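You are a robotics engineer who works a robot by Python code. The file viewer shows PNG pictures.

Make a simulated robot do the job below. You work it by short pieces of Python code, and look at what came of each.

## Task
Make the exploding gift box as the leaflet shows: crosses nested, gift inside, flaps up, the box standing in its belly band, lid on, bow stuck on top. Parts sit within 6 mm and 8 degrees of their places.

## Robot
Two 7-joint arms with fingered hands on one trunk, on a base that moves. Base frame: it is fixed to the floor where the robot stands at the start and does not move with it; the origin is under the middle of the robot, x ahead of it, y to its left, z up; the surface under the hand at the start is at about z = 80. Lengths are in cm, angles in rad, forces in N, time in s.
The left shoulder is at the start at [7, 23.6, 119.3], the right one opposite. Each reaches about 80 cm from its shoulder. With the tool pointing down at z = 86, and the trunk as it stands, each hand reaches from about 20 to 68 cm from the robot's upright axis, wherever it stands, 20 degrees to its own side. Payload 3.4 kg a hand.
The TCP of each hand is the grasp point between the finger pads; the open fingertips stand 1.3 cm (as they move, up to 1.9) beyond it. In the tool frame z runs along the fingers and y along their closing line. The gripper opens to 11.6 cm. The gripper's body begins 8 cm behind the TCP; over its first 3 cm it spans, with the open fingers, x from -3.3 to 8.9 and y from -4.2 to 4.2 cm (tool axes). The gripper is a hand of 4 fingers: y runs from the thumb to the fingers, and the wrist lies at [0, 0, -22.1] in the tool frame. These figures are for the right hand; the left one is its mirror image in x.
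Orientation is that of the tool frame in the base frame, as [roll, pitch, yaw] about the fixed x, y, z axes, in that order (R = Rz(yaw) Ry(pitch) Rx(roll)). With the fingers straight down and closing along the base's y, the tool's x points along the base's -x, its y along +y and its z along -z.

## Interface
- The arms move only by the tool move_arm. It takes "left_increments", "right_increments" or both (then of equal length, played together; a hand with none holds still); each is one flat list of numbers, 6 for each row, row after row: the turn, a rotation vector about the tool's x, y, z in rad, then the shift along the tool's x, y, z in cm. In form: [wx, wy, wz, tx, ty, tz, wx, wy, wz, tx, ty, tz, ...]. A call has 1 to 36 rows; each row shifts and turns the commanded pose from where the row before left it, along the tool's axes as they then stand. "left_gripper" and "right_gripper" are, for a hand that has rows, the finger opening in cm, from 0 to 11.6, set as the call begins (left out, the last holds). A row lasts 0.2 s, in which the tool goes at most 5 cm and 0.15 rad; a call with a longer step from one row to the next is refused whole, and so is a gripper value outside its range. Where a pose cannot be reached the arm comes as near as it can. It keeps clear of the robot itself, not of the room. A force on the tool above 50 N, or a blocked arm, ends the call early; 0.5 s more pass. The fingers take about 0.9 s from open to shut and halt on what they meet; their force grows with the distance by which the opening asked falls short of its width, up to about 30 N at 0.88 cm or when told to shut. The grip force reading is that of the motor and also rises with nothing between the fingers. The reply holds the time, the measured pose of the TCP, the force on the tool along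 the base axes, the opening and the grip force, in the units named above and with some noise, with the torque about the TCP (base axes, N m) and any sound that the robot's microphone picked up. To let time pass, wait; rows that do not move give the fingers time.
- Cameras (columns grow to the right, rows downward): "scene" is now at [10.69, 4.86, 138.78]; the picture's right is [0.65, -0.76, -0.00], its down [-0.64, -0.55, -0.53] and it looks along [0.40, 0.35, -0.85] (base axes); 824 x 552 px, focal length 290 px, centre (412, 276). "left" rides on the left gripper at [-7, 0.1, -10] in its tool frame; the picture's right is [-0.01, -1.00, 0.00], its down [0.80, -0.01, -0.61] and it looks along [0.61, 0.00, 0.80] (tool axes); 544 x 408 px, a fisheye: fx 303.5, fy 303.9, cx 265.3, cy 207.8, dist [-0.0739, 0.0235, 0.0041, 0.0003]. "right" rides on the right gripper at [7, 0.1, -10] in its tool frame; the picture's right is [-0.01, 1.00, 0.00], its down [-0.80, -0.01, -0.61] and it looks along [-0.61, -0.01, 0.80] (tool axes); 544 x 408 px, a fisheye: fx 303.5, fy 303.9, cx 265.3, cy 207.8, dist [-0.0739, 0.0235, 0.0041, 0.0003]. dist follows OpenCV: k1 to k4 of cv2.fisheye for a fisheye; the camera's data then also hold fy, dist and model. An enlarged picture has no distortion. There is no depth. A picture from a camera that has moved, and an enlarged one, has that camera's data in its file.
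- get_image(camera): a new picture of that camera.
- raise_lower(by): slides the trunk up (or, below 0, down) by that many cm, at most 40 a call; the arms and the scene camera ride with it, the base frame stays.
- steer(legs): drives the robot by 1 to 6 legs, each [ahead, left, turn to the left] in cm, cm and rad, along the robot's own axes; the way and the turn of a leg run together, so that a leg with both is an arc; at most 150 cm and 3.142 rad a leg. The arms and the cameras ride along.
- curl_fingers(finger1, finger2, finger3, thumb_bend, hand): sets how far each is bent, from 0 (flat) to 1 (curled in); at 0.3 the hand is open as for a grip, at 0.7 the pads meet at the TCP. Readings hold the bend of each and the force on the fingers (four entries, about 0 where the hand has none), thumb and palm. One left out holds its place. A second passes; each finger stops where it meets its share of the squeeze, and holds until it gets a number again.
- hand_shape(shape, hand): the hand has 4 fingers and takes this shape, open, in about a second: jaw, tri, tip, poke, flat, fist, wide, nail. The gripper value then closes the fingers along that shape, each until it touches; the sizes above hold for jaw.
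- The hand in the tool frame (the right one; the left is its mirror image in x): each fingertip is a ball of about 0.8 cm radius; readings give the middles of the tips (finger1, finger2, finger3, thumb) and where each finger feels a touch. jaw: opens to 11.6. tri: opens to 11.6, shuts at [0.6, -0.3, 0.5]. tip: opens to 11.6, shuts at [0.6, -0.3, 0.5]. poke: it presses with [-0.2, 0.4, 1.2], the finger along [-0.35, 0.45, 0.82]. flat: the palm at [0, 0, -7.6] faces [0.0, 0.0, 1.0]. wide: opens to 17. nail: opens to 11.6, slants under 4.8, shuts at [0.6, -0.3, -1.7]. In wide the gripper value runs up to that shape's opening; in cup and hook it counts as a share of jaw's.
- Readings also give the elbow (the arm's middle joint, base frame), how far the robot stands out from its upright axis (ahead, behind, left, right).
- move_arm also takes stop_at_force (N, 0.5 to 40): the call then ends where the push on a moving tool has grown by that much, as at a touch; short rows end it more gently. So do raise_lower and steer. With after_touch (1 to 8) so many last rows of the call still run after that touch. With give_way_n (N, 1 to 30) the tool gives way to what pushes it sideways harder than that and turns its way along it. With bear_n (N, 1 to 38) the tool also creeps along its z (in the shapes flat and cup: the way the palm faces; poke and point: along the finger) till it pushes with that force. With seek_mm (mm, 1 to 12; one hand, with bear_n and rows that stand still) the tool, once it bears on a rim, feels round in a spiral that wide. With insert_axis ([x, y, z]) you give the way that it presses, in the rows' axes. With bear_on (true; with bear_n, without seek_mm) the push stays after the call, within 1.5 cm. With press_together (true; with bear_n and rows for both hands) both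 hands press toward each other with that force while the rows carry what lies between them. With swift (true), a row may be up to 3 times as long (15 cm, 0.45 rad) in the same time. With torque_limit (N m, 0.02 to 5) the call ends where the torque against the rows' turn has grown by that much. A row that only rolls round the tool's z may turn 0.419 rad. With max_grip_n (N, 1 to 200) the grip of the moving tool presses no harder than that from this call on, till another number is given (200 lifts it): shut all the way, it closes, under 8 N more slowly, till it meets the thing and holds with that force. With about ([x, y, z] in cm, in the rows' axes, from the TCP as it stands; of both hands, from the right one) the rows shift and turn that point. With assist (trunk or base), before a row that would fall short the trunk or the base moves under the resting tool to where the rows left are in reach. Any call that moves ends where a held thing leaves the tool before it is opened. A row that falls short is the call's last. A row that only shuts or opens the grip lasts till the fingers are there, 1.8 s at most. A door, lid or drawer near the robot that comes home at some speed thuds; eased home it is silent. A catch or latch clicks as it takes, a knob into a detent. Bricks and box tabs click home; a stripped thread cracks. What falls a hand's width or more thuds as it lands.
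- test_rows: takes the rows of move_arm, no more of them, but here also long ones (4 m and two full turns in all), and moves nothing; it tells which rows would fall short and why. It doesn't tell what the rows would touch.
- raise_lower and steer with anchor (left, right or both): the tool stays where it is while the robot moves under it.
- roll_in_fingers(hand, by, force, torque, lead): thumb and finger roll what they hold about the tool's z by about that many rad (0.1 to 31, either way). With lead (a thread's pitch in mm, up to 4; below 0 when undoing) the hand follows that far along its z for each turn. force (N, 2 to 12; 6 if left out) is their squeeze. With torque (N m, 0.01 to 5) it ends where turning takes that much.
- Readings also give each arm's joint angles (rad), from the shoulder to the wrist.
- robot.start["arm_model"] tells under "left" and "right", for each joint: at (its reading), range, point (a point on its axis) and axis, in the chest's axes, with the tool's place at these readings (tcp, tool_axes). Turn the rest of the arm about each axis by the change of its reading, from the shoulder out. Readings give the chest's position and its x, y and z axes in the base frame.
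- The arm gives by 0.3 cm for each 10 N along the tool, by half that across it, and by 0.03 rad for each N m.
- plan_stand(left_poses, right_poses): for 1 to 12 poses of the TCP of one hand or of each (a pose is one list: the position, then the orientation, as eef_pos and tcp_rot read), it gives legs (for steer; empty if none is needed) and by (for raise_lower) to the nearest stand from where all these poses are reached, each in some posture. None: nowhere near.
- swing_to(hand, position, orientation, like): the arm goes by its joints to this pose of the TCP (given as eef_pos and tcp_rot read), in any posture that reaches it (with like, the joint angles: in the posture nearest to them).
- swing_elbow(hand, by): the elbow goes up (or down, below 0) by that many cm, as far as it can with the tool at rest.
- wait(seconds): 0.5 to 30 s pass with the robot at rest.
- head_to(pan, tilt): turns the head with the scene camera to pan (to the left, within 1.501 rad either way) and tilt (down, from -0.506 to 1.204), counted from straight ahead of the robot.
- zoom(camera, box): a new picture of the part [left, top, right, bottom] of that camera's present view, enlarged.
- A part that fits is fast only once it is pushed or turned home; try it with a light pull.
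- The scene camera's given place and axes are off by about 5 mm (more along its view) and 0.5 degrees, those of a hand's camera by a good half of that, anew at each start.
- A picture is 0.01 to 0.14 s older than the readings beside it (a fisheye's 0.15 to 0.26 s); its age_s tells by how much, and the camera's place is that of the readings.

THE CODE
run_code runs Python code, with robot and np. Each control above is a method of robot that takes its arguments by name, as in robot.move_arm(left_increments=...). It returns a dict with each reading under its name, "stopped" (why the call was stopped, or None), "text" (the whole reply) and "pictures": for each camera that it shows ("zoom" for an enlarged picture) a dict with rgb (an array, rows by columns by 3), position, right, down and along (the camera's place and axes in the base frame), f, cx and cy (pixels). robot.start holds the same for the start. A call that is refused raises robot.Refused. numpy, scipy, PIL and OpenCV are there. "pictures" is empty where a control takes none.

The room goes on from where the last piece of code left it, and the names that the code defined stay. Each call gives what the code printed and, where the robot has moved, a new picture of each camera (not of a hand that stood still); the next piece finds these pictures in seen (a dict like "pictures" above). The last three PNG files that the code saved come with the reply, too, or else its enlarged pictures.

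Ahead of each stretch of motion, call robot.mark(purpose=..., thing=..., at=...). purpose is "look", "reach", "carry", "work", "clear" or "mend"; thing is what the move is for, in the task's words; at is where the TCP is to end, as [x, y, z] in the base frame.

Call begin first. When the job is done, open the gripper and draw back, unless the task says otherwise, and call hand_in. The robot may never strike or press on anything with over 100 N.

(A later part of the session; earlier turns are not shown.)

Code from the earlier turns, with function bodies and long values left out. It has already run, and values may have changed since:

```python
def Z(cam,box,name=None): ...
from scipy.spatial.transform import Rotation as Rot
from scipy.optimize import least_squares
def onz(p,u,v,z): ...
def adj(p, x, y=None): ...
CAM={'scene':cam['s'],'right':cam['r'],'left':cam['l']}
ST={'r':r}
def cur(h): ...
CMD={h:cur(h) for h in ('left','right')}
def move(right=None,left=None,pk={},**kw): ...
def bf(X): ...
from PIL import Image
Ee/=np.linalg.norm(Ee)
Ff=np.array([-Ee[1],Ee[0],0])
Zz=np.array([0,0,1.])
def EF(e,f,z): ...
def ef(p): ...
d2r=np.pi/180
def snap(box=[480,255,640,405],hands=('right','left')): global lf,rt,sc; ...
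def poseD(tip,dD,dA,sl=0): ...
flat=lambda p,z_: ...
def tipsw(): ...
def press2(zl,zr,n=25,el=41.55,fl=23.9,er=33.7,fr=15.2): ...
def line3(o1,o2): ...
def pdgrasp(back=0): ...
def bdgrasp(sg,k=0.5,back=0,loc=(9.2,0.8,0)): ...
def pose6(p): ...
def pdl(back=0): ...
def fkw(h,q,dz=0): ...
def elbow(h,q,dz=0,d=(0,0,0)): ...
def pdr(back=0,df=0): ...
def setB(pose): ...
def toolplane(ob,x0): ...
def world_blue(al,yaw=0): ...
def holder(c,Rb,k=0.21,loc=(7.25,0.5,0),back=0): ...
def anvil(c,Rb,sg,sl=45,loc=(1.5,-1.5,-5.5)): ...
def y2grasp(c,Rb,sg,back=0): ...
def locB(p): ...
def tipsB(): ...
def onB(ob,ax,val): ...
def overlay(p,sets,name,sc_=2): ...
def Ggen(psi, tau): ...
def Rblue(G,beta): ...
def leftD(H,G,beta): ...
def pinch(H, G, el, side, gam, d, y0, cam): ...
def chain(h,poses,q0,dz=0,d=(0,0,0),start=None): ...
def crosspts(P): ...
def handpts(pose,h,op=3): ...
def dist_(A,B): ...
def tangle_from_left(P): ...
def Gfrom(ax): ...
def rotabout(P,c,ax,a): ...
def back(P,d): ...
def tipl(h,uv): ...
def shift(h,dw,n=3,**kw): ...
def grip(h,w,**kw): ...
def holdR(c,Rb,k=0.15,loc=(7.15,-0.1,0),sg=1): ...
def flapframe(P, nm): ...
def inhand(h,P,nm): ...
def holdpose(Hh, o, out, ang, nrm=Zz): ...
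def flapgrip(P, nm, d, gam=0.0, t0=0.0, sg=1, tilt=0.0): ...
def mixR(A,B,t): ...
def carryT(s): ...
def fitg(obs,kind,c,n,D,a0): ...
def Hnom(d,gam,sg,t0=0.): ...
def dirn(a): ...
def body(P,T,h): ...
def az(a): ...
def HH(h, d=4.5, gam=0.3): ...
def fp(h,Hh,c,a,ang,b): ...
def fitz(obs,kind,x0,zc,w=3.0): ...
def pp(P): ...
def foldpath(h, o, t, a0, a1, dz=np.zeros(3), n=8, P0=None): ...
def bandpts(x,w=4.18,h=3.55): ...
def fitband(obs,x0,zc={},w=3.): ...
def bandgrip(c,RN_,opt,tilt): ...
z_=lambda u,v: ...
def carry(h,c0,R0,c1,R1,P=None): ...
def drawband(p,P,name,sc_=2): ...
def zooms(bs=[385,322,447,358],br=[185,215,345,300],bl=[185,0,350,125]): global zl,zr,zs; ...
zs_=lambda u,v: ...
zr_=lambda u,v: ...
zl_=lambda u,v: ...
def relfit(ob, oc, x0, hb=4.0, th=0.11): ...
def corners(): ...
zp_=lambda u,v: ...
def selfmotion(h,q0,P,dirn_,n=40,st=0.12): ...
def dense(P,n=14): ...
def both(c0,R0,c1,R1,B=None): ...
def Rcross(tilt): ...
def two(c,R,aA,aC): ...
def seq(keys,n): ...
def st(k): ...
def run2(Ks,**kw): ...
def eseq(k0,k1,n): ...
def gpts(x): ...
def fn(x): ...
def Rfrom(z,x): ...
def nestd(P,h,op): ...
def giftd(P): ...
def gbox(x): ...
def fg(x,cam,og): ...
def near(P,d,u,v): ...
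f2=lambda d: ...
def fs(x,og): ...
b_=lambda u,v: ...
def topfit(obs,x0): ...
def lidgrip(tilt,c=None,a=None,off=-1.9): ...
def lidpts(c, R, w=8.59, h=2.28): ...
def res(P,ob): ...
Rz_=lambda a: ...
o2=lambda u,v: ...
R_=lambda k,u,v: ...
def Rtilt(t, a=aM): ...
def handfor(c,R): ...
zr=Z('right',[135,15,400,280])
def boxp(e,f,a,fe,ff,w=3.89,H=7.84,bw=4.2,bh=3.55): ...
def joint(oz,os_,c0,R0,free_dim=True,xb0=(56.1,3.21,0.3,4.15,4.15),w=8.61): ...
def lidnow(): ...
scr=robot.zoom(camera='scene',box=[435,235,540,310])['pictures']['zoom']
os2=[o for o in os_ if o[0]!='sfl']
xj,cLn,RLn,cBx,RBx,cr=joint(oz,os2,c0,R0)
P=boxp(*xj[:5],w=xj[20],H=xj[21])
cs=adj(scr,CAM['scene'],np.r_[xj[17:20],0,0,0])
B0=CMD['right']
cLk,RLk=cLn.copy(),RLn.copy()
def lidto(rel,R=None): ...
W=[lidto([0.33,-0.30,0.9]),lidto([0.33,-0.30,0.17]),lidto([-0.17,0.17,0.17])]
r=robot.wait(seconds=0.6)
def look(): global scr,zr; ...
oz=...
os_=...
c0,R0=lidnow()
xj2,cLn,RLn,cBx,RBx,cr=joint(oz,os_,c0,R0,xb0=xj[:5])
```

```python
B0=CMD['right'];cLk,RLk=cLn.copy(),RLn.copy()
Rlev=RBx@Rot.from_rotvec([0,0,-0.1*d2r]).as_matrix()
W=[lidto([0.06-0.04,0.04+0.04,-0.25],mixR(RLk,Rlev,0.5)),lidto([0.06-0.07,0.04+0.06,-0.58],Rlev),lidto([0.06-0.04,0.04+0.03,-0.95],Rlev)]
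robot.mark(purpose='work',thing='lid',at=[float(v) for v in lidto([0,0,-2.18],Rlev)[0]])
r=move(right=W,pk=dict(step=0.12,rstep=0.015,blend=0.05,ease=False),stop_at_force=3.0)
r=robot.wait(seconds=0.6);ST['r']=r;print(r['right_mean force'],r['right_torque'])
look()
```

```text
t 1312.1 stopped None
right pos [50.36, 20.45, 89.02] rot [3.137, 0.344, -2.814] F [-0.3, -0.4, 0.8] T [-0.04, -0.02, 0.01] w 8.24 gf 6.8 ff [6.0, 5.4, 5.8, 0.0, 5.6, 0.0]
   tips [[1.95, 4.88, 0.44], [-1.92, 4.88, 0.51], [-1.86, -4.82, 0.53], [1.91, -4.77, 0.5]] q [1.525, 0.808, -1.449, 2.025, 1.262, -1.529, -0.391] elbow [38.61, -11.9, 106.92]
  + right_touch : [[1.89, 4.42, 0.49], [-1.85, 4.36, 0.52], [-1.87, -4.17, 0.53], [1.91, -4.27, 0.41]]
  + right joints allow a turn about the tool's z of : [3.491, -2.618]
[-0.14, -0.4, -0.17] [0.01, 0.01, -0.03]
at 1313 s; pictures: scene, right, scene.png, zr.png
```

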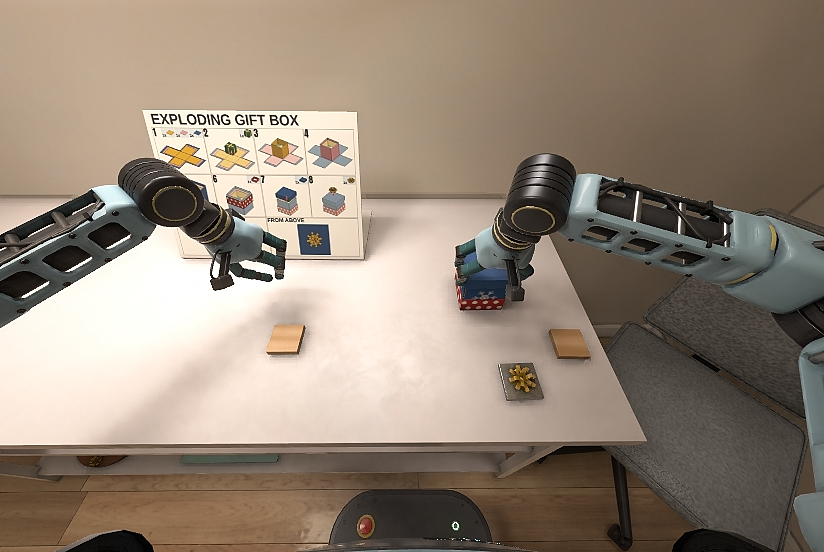

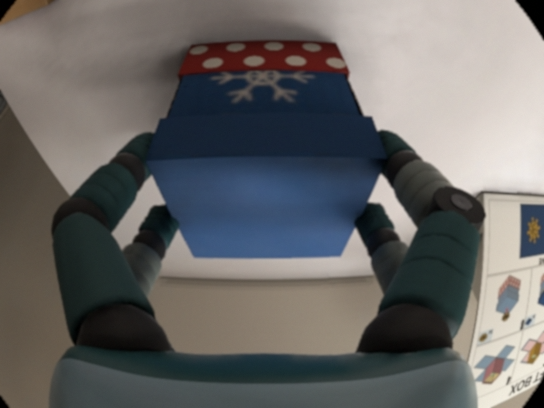

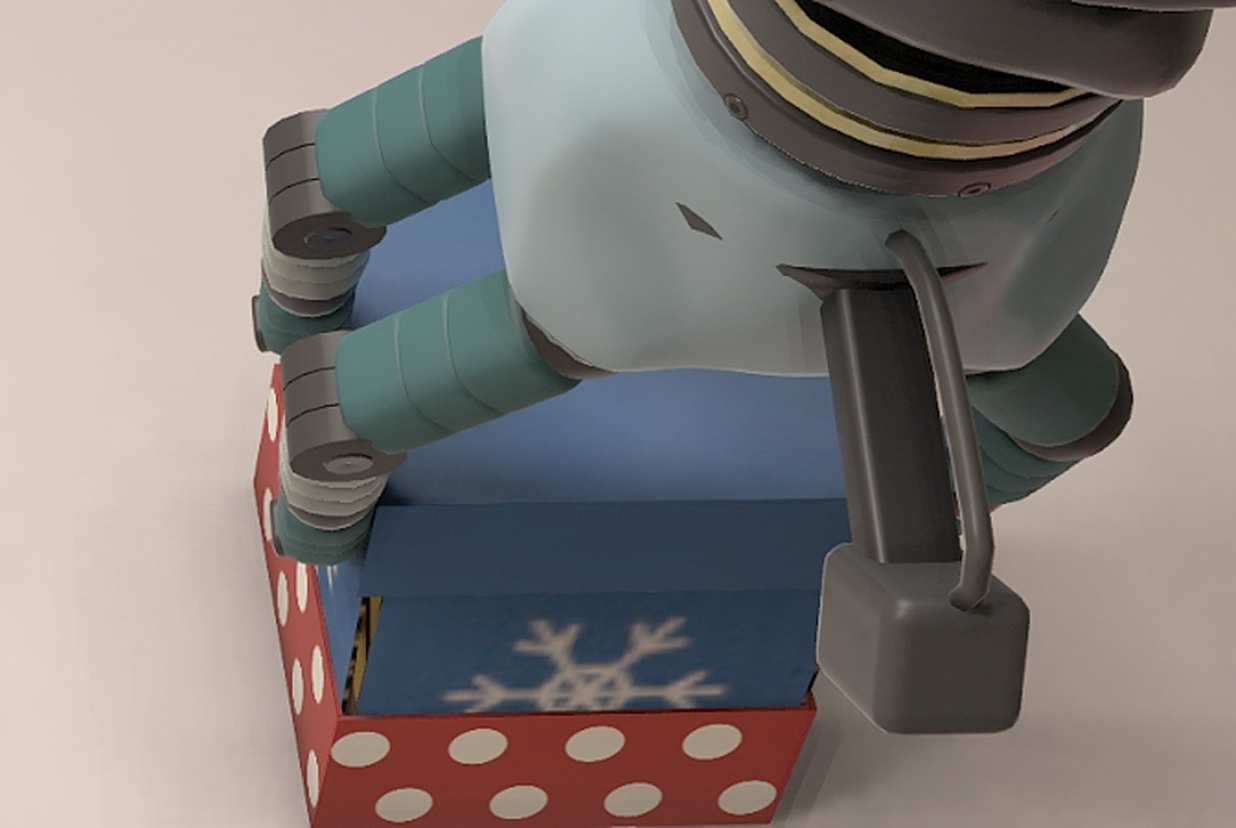

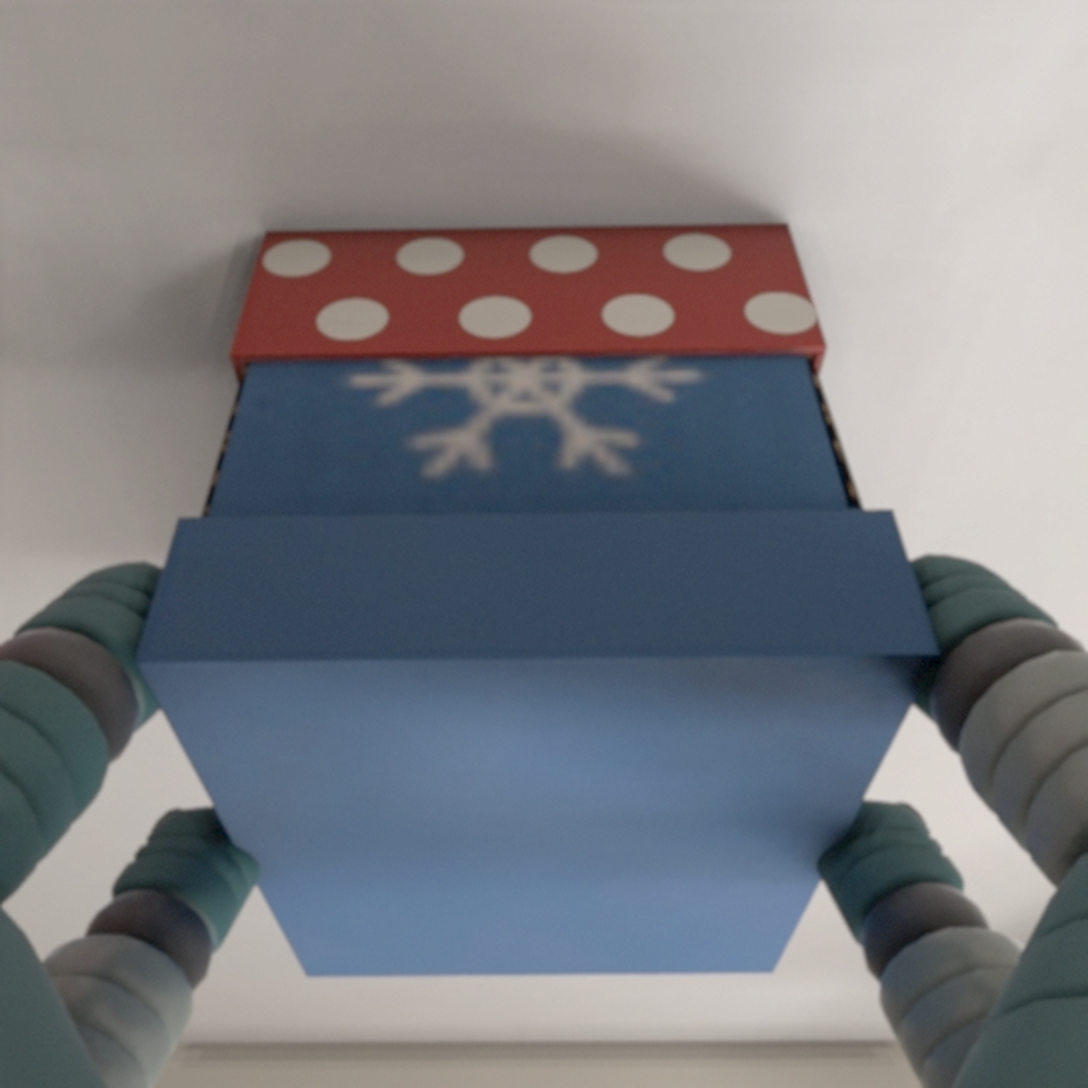

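```python
p,R=CMD['right']
r=move(right=[(p-1.75*Zz+0.03*Ee-0.03*Ff,R)],pk=dict(step=0.15,ease=False),stop_at_force=5.0)
r=robot.wait(seconds=0.5);ST['r']=r;print(r['right_mean force'],r['right_torque'],ef(lidnow()[0]).round(2))
look()
```

```text
t 1315.8 stopped stopped in row 12 (right hand): the force on the tool changed by as much as was asked; the commanded pose now lies on the row's line, as far along as the tool got
right pos [50.39, 20.47, 87.68] rot [3.139, 0.344, -2.813] F [-0.8, 1.0, 1.6] T [-0.01, -0.04, 0.01] w 8.23 gf 7.3 ff [6.2, 5.5, 5.6, 0.1, 5.6, 0.1]
   tips [[1.95, 4.88, 0.44], [-1.92, 4.88, 0.51], [-1.86, -4.82, 0.53], [1.91, -4.77, 0.5]] q [1.511, 0.815, -1.485, 2.032, 1.232, -1.492, -0.38] elbow [38.35, -12.26, 106.97]
  + right_touch : [[1.9, 4.41, 0.52], [-1.96, 4.38, 0.48], [-1.85, -4.17, 0.43], [1.94, -4.18, 0.46]]
  + right joints allow a turn about the tool's z of : [3.491, -2.618]
  + stopped in row 12 (right hand) : the force on the tool changed by as much as was asked; the commanded pose now lies on the row's line, as far along as the tool got
[0.51, -0.35, 1.86] [-0.03, -0.05, 0.0] [56.28  3.41 85.68]
at 1316 s; pictures: scene, right, scene.png, zr.png
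```

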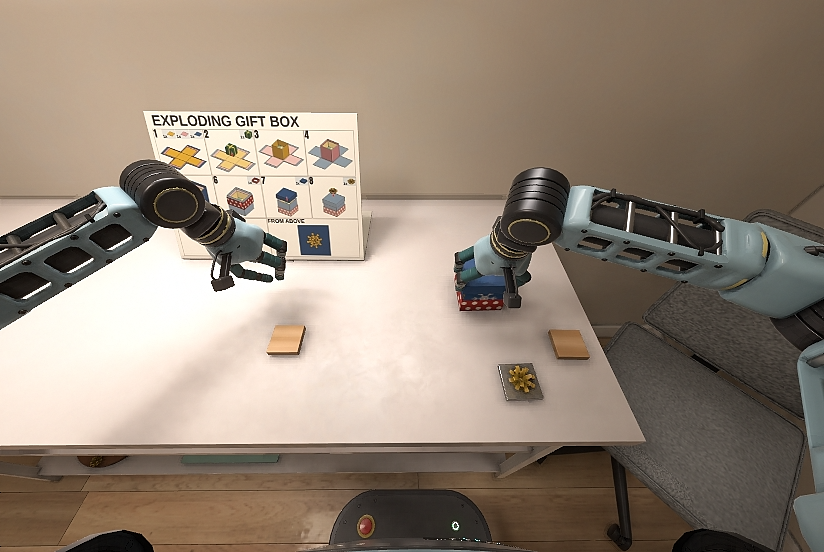

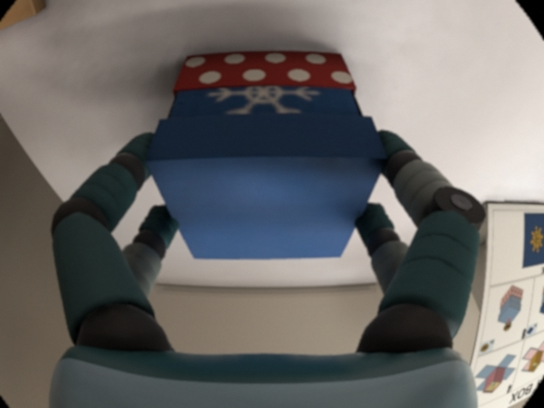

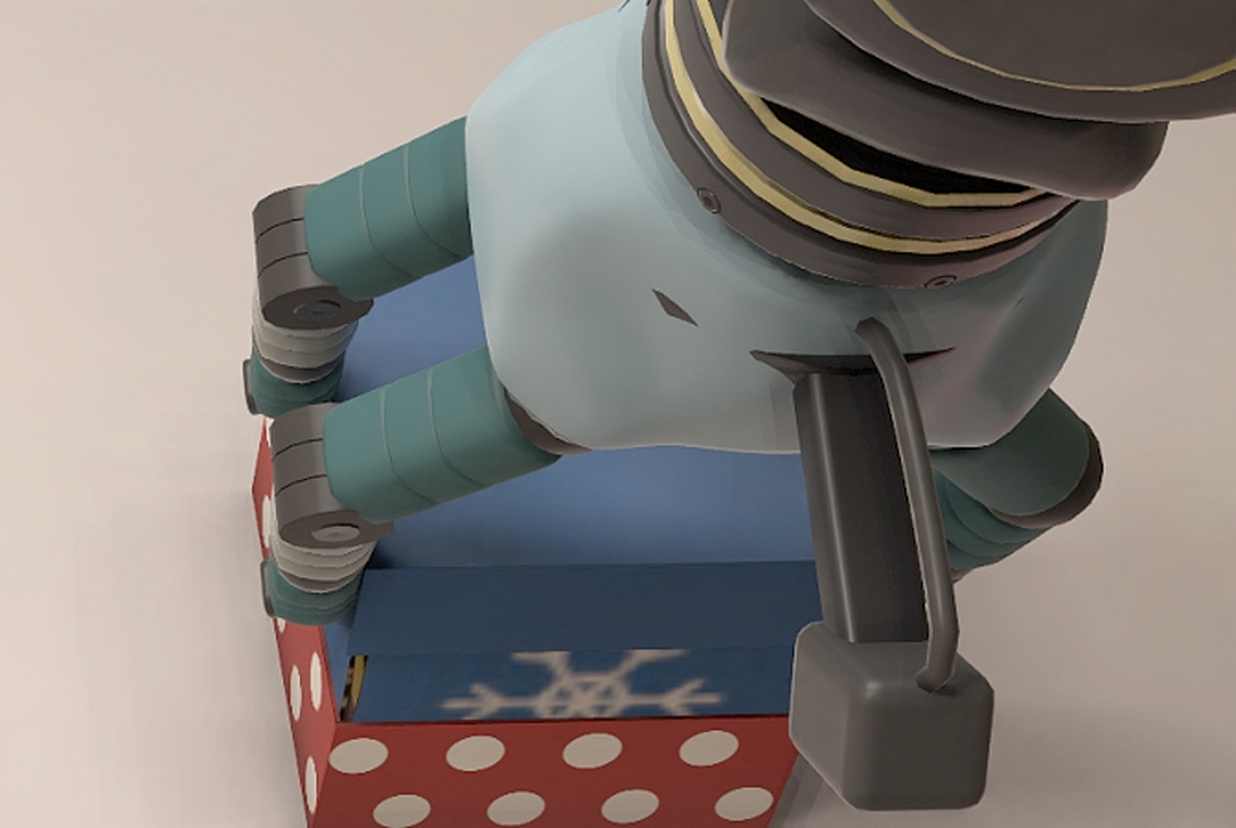

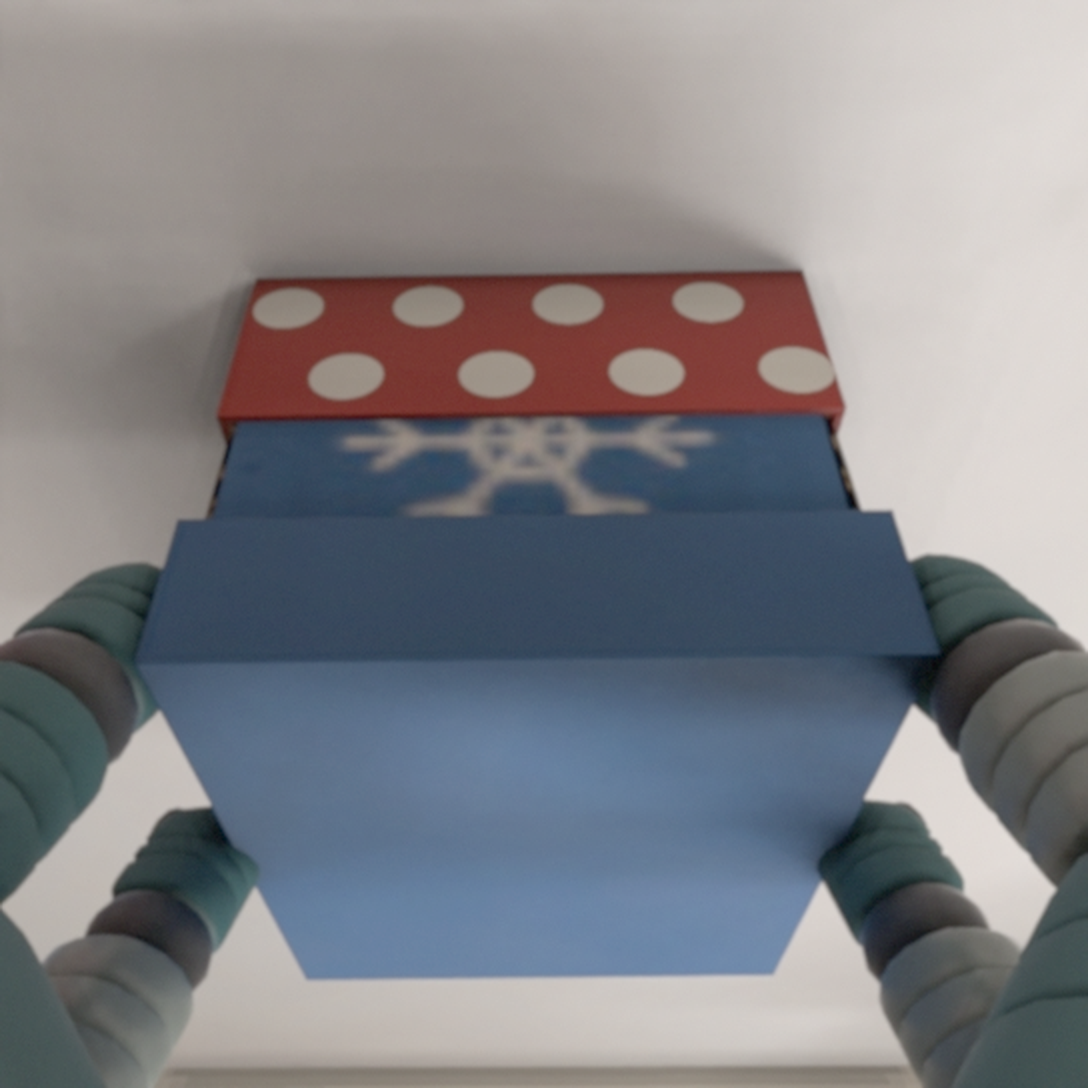

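```python
zb1=Z('scene',[485,358,557,406],'zb1.png')
zb2=Z('scene',[290,224,338,256],'zb2.png')
ab=adj(zb1,CAM['scene']);print(ef(ab['position']))
```

```text
[ 19.13  18.21 128.64]
at 1316 s; pictures: zb1.png, zb2.png
```

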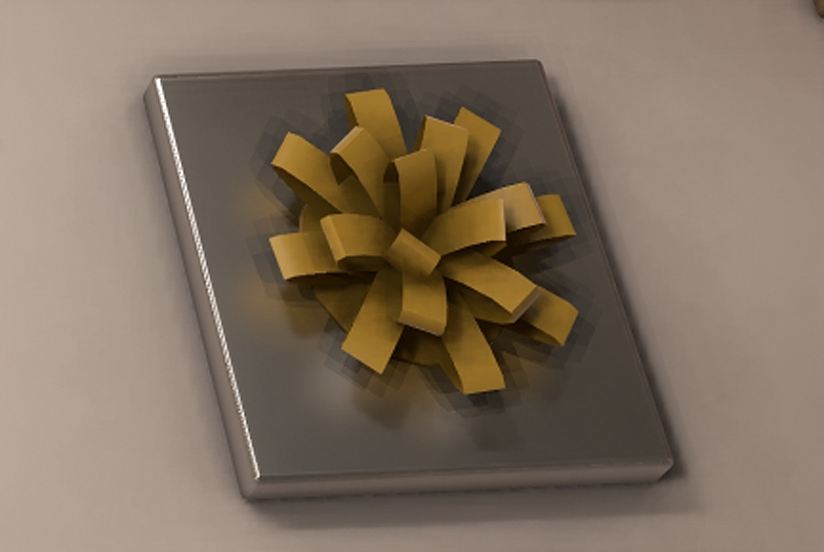

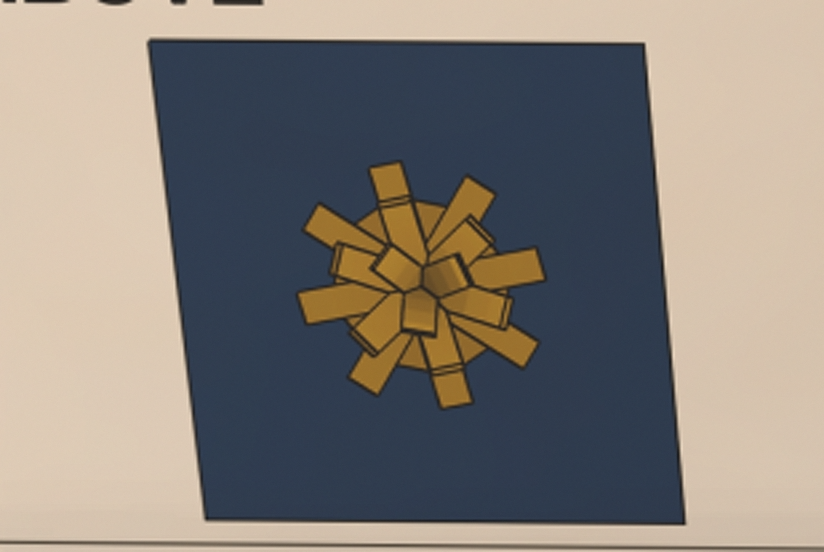

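```python
print([ef(onz(ab,u,v,80.7)).round(2) for u,v in ((155,75),(541,60),(672,459),(256,478))],ef(onz(ab,246,501,80.08)).round(2))
tips=[(367,92),(482,118),(570,213),(570,328),(482,392),(362,360),(276,256),(280,148)]
for z in (80.9,81.3,81.7):
    Q=np.array([ef(onz(ab,u,v,z)) for u,v in tips]);c=Q.mean(0);print(z,c.round(2),np.linalg.norm(Q-c,axis=1).round(2),np.degrees(np.arctan2(*(Q-c)[:,[1,0]].T)).round(0))
print('disc',[ef(onz(ab,u,v,80.8)).round(2) for u,v in ((299,225),(322,305),(345,335),(425,365),(502,335))])
cBow=EF(37.3,-0.5,80.7)
qR=ST['r']['right_joint angles']
for tilt in (0,0.15):
  for dz in (0,8):
    Rb=Rfrom(az(0)*np.sin(tilt)-Zz*np.cos(tilt),az(180))
    B=(cBow+Zz*1.35,Rb);B0_=(B[0]+Zz*6+Ee*2,Rb);U=(CMD['right'][0]+Zz*5,CMD['right'][1]);M=(EF(44,1,93),Rb)
    print(tilt,dz,chain('right',[U,M,B0_,B],qR,dz=dz,start=CMD['right']))
```

```text
[array([40.22,  2.37, 80.7 ]), array([40.33, -3.58, 80.7 ]), array([34.43, -3.68, 80.7 ]), array([34.3 ,  2.25, 80.7 ])] [34.18  2.26 80.08]
80.9 [37.58 -0.95 80.9 ] [2.22 2.24 2.28 2.22 2.26 2.23 2.25 2.24] [   6.  -38.  -83. -128. -174.  142.   96.   52.]
81.3 [37.43 -0.79 81.3 ] [2.2  2.22 2.26 2.21 2.24 2.21 2.23 2.22] [   6.  -38.  -82. -128. -174.  142.   96.   52.]
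81.7 [37.28 -0.63 81.7 ] [2.19 2.2  2.24 2.19 2.22 2.19 2.21 2.2 ] [   6.  -38.  -82. -128. -174.  142.   96.   52.]
disc [array([37.83,  0.79, 80.8 ]), array([36.65,  0.75, 80.8 ]), array([36.21,  0.53, 80.8 ]), array([35.77, -0.51, 80.8 ]), array([36.17, -1.74, 80.8 ])]
0 0 [(0.43, 0.0, [1.59, 0.79, -1.42, 1.99, 1.34, -1.58, -0.41]), (0.3, 0.0, [1.69, 0.91, -1.46, 2.12, 1.74, -1.71, -0.37]), (0.17, 0.0, [1.61, 1.06, -1.53, 2.35, 1.64, -1.62, -0.31]), (0.1, 0.0, [1.49, 1.09, -1.64, 2.42, 1.44, -1.51, -0.27])]
0 8 [(0.5, 0.0, [1.46, 0.8, -1.53, 2.01, 1.17, -1.44, -0.37]), (0.36, 0.0, [1.46, 0.93, -1.48, 2.15, 1.52, -1.61, -0.37]), (0.19, 0.0, [1.36, 1.06, -1.57, 2.33, 1.37, -1.51, -0.32]), (0.19, 0.0, [1.24, 1.06, -1.68, 2.33, 1.17, -1.4, -0.28])]
0.15 0 [(0.43, 0.0, [1.59, 0.79, -1.42, 1.99, 1.34, -1.58, -0.41]), (0.26, 0.0, [1.61, 0.96, -1.36, 2.25, 1.6, -1.7, -0.31]), (0.04, 0.0, [1.51, 1.11, -1.43, 2.47, 1.48, -1.61, -0.24]), (0.03, 1.2, [1.24, 1.1, -1.41, 2.48, 1.24, -1.58, -0.23])]
0.15 8 [(0.5, 0.0, [1.46, 0.8, -1.53, 2.01, 1.17, -1.44, -0.37]), (0.23, 0.0, [1.46, 0.98, -1.5, 2.28, 1.37, -1.55, -0.3]), (0.06, 0.0, [1.35, 1.11, -1.6, 2.45, 1.19, -1.47, -0.23]), (0.08, 0.0, [1.22, 1.1, -1.73, 2.44, 0.96, -1.37, -0.18])]
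at 1316 s; pictures: none, as the robot has not moved
```

```python
cBow=EF(37.3,-0.66,80.7)
Rb=Rfrom(-Zz,az(180))
p,R=CMD['right']
robot.mark(purpose='clear',thing='lid',at=[float(v) for v in p+4*Zz])
r=grip('right',10.0)
r=move(right=[(p+4.2*Zz-0.6*Ee,R)],pk=dict(step=1.6))
Bh=(cBow+Zz*7.5+Ee*3.0,Rb)
robot.mark(purpose='reach',thing='bow',at=[float(v) for v in cBow+1.35*Zz])
r=move(right=[(EF(45,1,93),mixR(R,Rb,0.7)),Bh],pk=dict(step=2.4,blend=2.5),right_gripper=6.0)
robot.wait(seconds=0.6)
scr=Z('scene',[435,240,540,320],'scene.png')
zr=Z('right',[195,50,335,190]);a=zr['rgb']
Image.fromarray(a).resize((a.shape[1]*2,a.shape[0]*2),Image.LANCZOS).save('zr.png')
```

```text
right w 10.02 [0.1, 0.0, 0.1, 0.0, 0.1, 0.0] F [-0.3, 0.1, -0.6] None
t 1318.7 stopped None
right pos [49.68, 20.32, 91.62] rot [3.138, 0.346, -2.812] F [-0.2, -0.4, -0.3] T [0.0, 0.01, 0.0] w 10.05 gf 0.0 ff [0.0, 0.0, 0.1, 0.0, 0.0, 0.0]
   tips [[1.95, 5.86, 0.55], [-1.86, 5.85, 0.52], [-1.94, -5.86, 0.51], [1.83, -5.78, 0.46]] q [1.573, 0.815, -1.419, 2.044, 1.319, -1.574, -0.386] elbow [38.3, -12.27, 108.32]
  + right joints allow a turn about the tool's z of : [3.491, -2.618]
t 1320.9 stopped None
right pos [38.16, 12.24, 88.07] rot [3.139, 0.003, -2.811] F [-0.1, 0.5, -0.9] T [0.04, -0.04, 0.02] w 5.95 gf 0.2 ff [0.0, 0.0, 0.1, 0.0, 0.0, 0.0]
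   tips [[1.86, 3.76, 0.51], [-1.88, 3.81, 0.56], [-1.95, -3.8, 0.45], [1.87, -3.86, 0.43]] q [1.499, 1.061, -1.408, 2.33, 1.609, -1.663, -0.332] elbow [35.02, -18.17, 107.15]
  + right joints allow a turn about the tool's z of : [3.316, -2.618]
at 1322 s; pictures: scene, right, scene.png, zr.png
```

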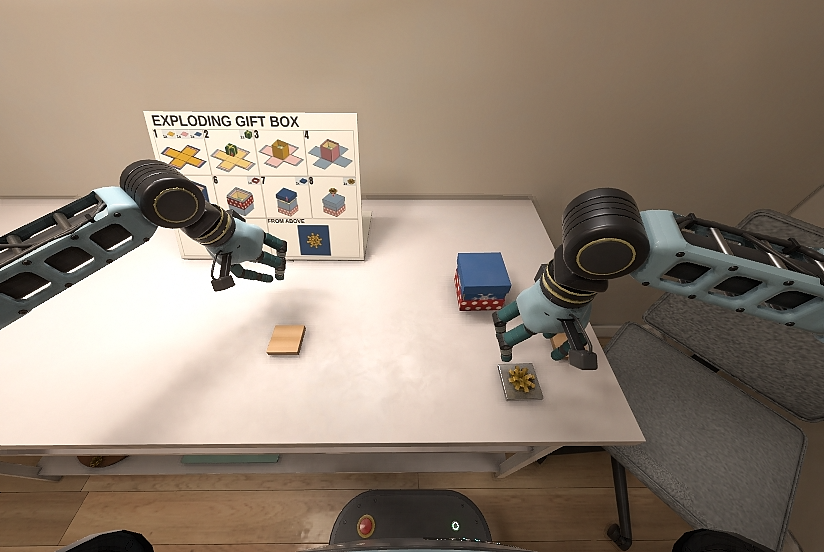

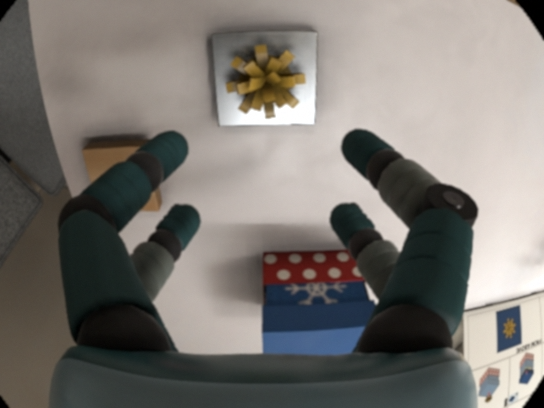

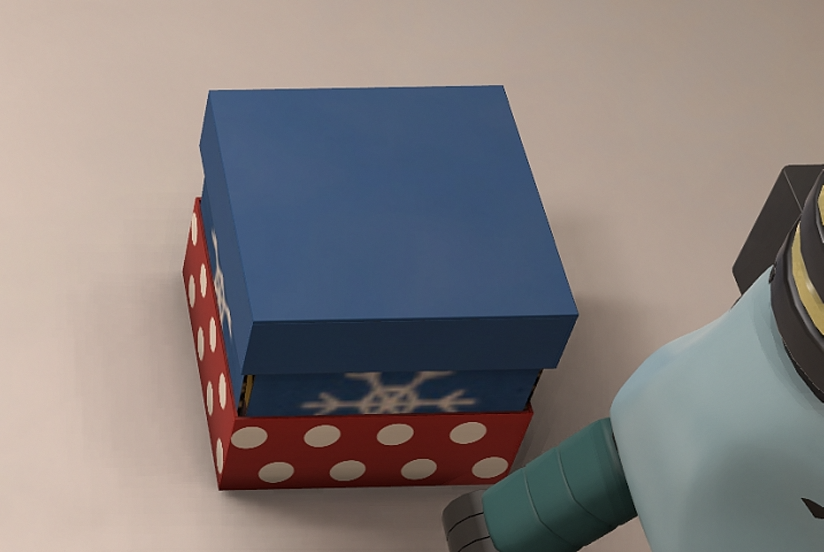

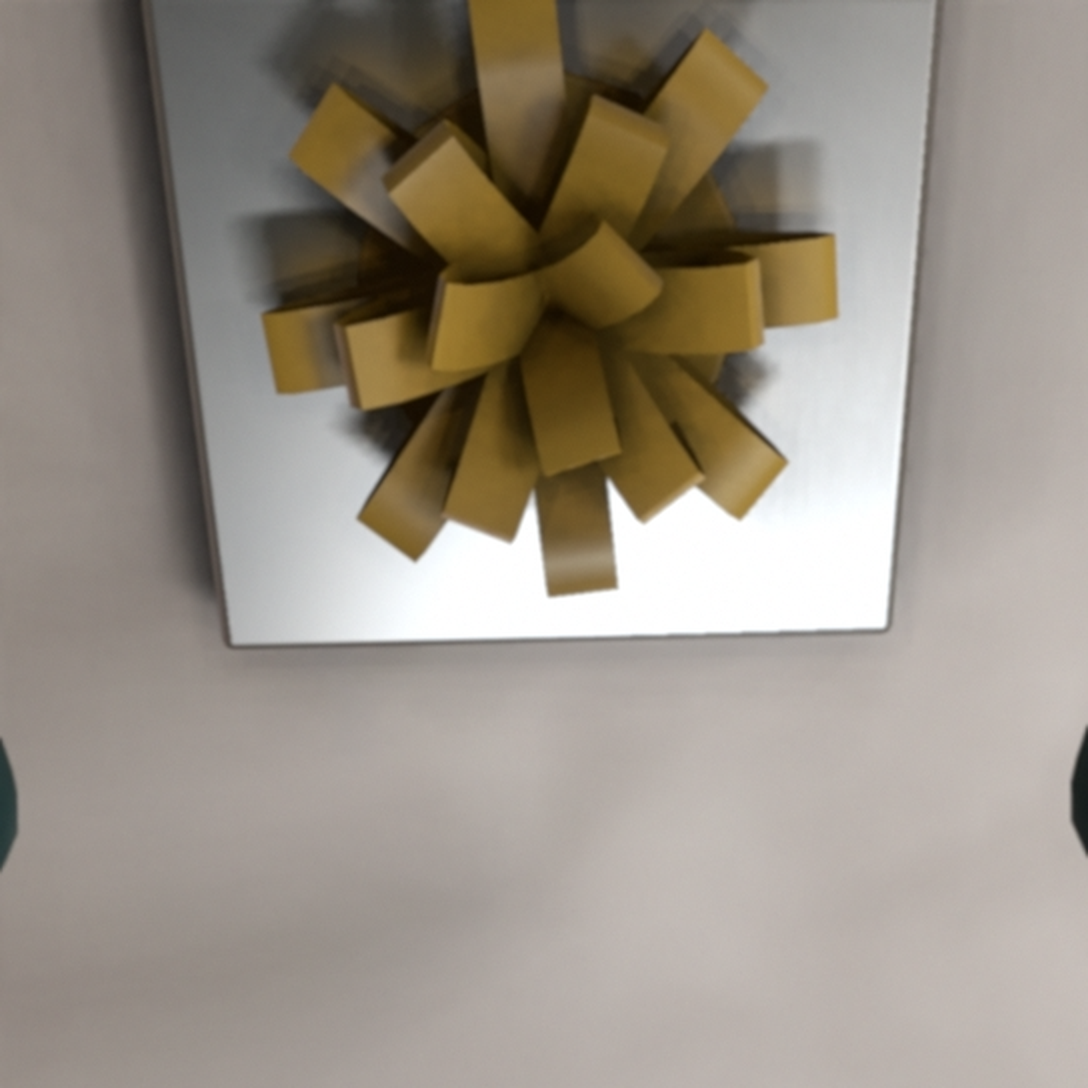

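```python
sa=adj(scr,CAM['scene']);zra=adj(zr,CAM['right'])
ob=[(sa,'flt',210,90),(sa,'frt',503,85),(sa,'nrt',579,316),(sa,'nlt',253,322),(sa,'nlb',243,375),(sa,'nrb',558,369),(sa,'flb',200,147)]
obb=[(sa,'bandnlb',219,490),(sa,'bandnlt',231,417),(sa,'bandnrt',533,410),(sa,'bandflt',195,197),(sa,'bandflb',183,272)]
sb=least_squares(lambda x:res(boxp(x[0],x[1],x[2],4.1,4.1),obb),[56.1,3.3,0.5]);print('band',sb.x.round(2),np.abs(sb.fun).max().round(2))
f=lambda x:res(lidpts(EF(*x[:3]),Rot.from_rotvec(x[3:6]).as_matrix()@Rz_(0.5),8.62,2.29),ob)
s=least_squares(f,[56.1,3.3,85.7,0,0,0]);print('lid',s.x[:3].round(2),(ef(s.x[3:])/d2r).round(2),np.abs(s.fun).max().round(2))
s=least_squares(lambda y:f(np.r_[y[:2],85.72,0,0,y[2]]),[56.1,3.3,0]);print('lid level',s.x.round(3),np.abs(s.fun).max().round(2));cTop=EF(s.x[0],s.x[1],88.01);aTop=0.5+s.x[2]/d2r
h2=lambda u,v:((u+.5)/2-.5,(v+.5)/2-.5)
tp={0:[(ab,367,92),(zra,*h2(583,592))],1:[(ab,280,148),(zra,*h2(763,491))],2:[(ab,276,256),(zra,*h2(835,277))],3:[(ab,362,360),(zra,*h2(738,58))],4:[(ab,482,392)],5:[(ab,570,328),(zra,*h2(311,120))],6:[(ab,570,213),(zra,*h2(270,352))],7:[(ab,482,118),(zra,*h2(387,540))]}
fb=lambda x:res({k:EF(*x[:3])+x[3]*az(x[4]+45*k) for k in tp},[(p,k,u,v) for k in tp for p,u,v in tp[k]])
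s=least_squares(fb,[37.3,-0.66,81.6,2.2,6.5]);print('bow',s.x.round(2),np.abs(s.fun).max().round(2));xBow=s.x
print('block by hand cam',[ef(onz(zra,*h2(u,v),80.7)).round(2) for u,v in ((229,646),(890,630))])
```

```text
band [56.11  3.41  0.35] 0.09
lid [56.19  3.36 85.64] [-0. -0. -0.] 0.04
lid level [56.11  3.4  -0.  ] 0.04
bow [37.32 -0.64 81.66  2.21  6.89] 0.06
block by hand cam [array([40.38, -3.54, 80.7 ]), array([40.27,  2.43, 80.7 ])]
at 1322 s; pictures: none, as the robot has not moved
```

```python
cBow=EF(xBow[0],xBow[1],80.7);B=(cBow+Zz*1.42,Rb)
r=move(right=[(B[0]+Zz*2.8+Ee*0.3,Rb),B],pk=dict(step=1.4,blend=1.2),right_gripper=4.8)
print(ef(cur('right')[0])-ef(B[0]))
if not r['stopped'] and np.linalg.norm(cur('right')[0]-B[0])<0.4:
    r=grip('right',0,max_grip_n=5)
    r=robot.wait(seconds=0.5);ST['r']=r
    print(r['right_grip_width'],r['right_finger forces'],r['right_fingertips'],r.get('right_touch'),r['right_mean force'])
snap([470,320,590,410],('right',))
```

```text
t 1323.3 stopped None
right pos [35.49, 11.26, 81.95] rot [3.139, 0.003, -2.811] F [0.4, -0.6, 2.0] T [0.05, -0.03, -0.06] w 4.79 gf 0.1 ff [0.5, 1.2, 0.2, 0.0, 0.1, 0.0]
   tips [[1.89, 3.25, 0.43], [-1.87, 3.17, 0.48], [-1.82, -3.2, 0.51], [1.86, -3.19, 0.4]] q [1.361, 1.117, -1.51, 2.436, 1.41, -1.555, -0.281] elbow [33.68, -19.36, 104.99]
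  + right_touch : [[1.86, 3.08, 1.18], [-1.93, 3.03, 1.2], None, None]
  + right joints allow a turn about the tool's z of : [3.316, -2.618]
[-0.09 -0.05 -0.17]
right w 3.91 [4.7, 4.1, 5.3, 0.0, 4.2, 0.1] F [-0.3, -0.1, 1.6] None
3.9 [5.2, 4.7, 5.3, 0.1, 4.9, 0.0] [[1.91, 2.86, 0.49], [-1.9, 2.94, 0.55], [-1.92, -2.6, 0.61], [1.94, -2.73, 0.37]] [[1.62, 3.03, 1.32], [-2.23, 3.25, 1.32], [-1.63, -2.81, 1.27], [2.1, -2.87, 1.31]] [0.38, -0.17, 2.97]
at 1325 s; pictures: scene, right, scene.png, right.png
```

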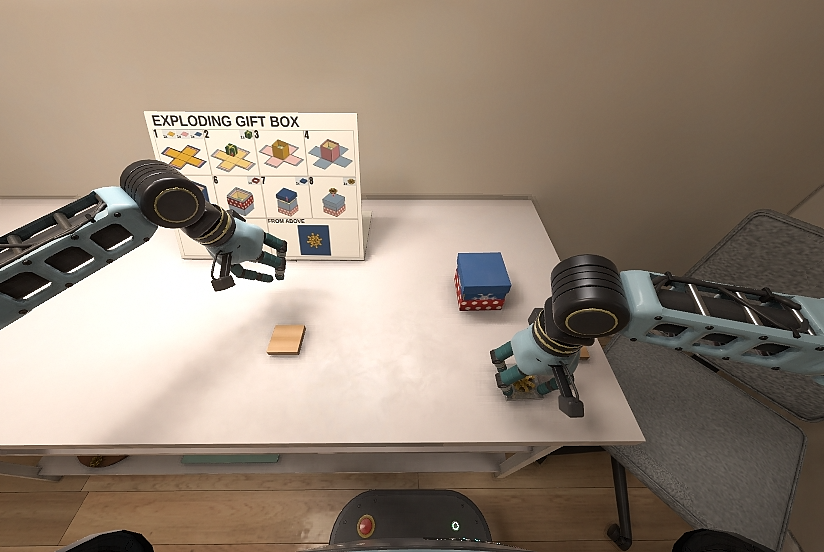

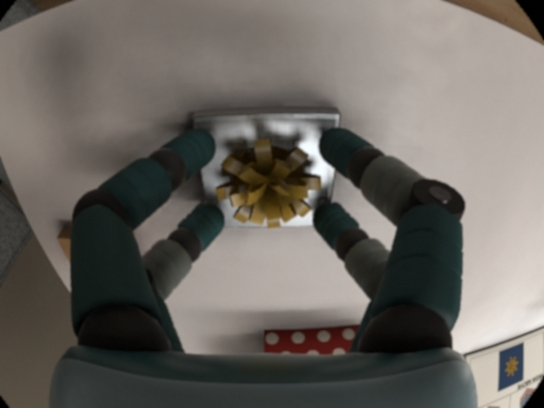

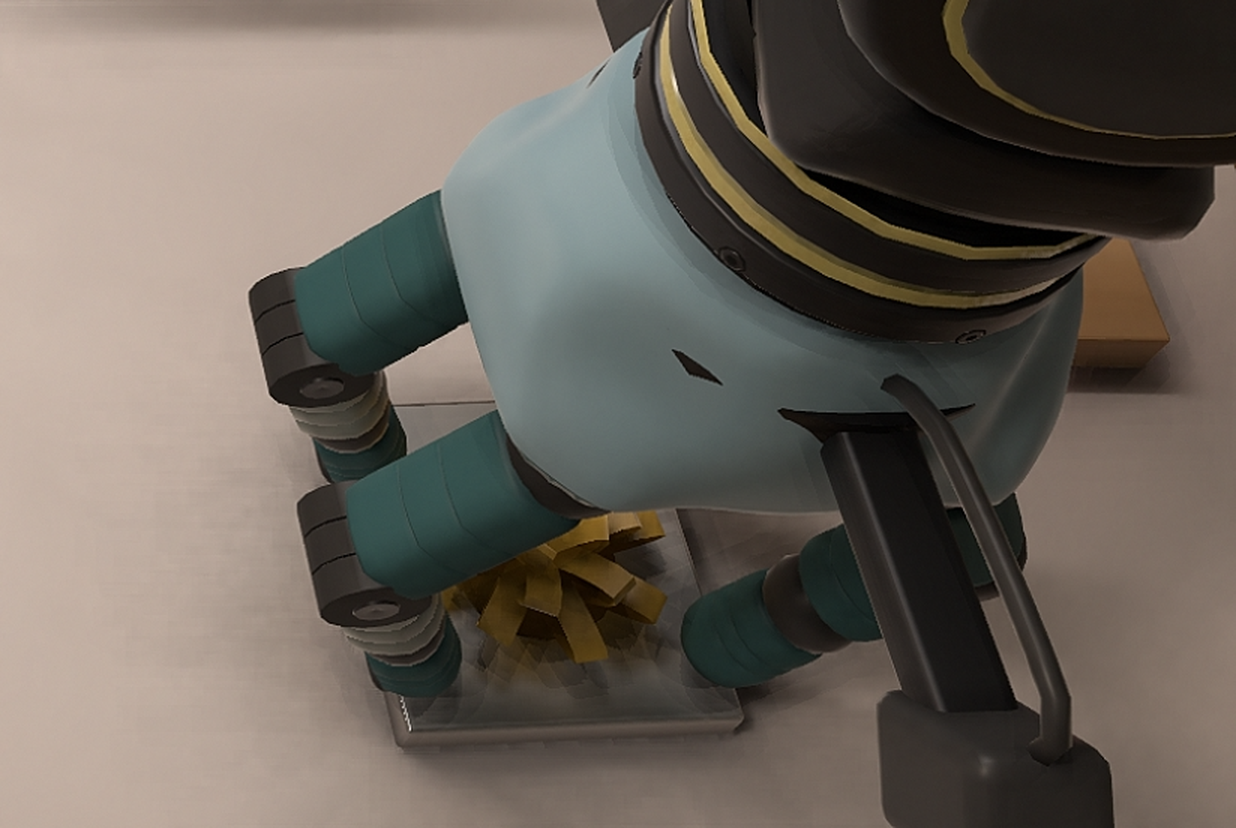

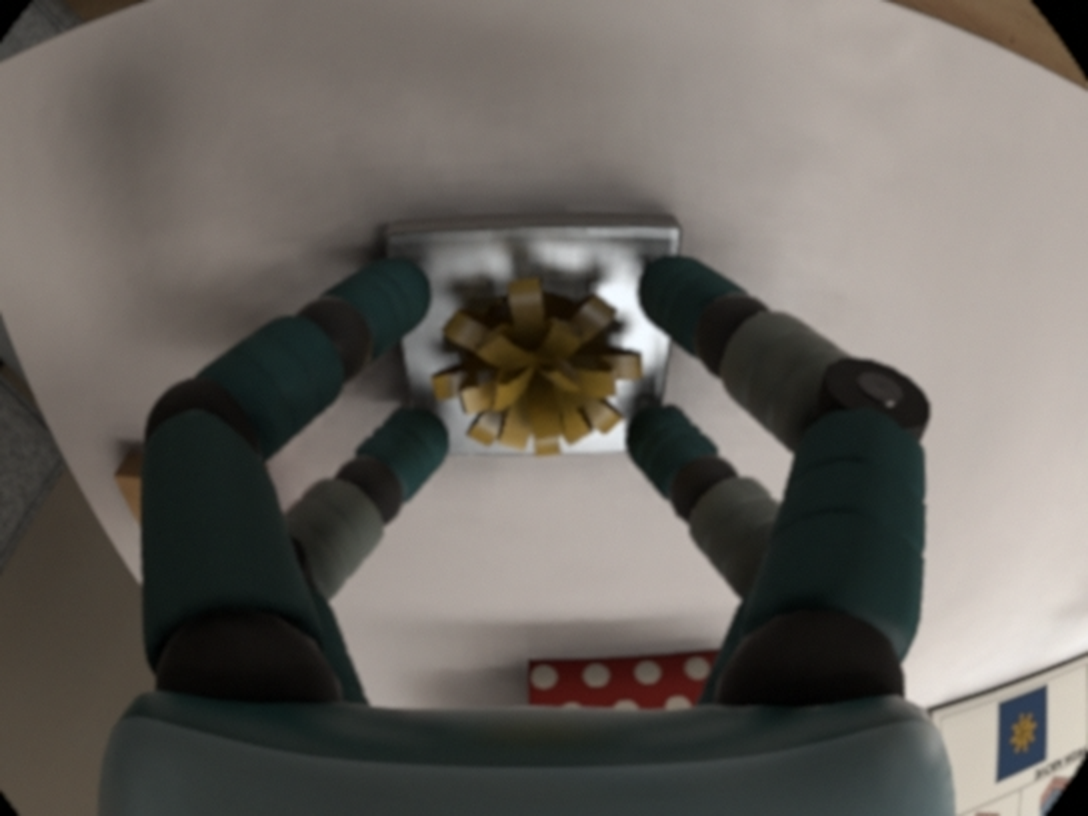

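```python
p,R=CMD['right']
r=move(right=[(p+0.3*Zz+0.1*Ff,R)],pk=dict(step=0.15,ease=False),right_gripper=4.3)
r=grip('right',0,max_grip_n=5)
r=robot.wait(seconds=0.6);ST['r']=r
print(ef(cur('right')[0]),r['right_grip_width'],r['right_finger forces'],r['right_fingertips'],r.get('right_touch'),r['right_mean force'])
snap([470,320,590,410],('right',))
```

```text
t 1325.8 stopped None
right pos [35.45, 11.5, 82.26] rot [3.139, 0.001, -2.811] F [-0.9, 0.0, -0.3] T [0.0, -0.01, -0.06] w 4.37 gf 0.0 ff [0.1, 0.1, 0.1, 0.0, 0.0, 0.0]
   tips [[1.87, 3.02, 0.52], [-1.9, 2.97, 0.5], [-1.93, -2.98, 0.42], [1.94, -2.96, 0.41]] q [1.365, 1.11, -1.504, 2.435, 1.419, -1.56, -0.278] elbow [33.91, -19.09, 105.11]
  + right joints allow a turn about the tool's z of : [3.316, -2.618]
right w 2.67 [3.1, 3.2, 3.2, 0.0, 3.0, 0.1] F [-0.2, -0.5, -0.4] None
[37.24 -0.46 82.29] 2.64 [3.6, 3.3, 3.8, 0.0, 3.1, 0.0] [[1.86, 2.04, 0.4], [-1.93, 2.01, 0.45], [-1.9, -2.2, 0.47], [1.91, -2.0, 0.43]] [[1.47, 1.49, 0.34], [-1.34, 1.7, 0.4], [-1.47, -1.57, 0.46], [1.35, -1.53, 0.41]] [-0.14, 0.22, 0.15]
at 1328 s; pictures: scene, right, scene.png, right.png
```

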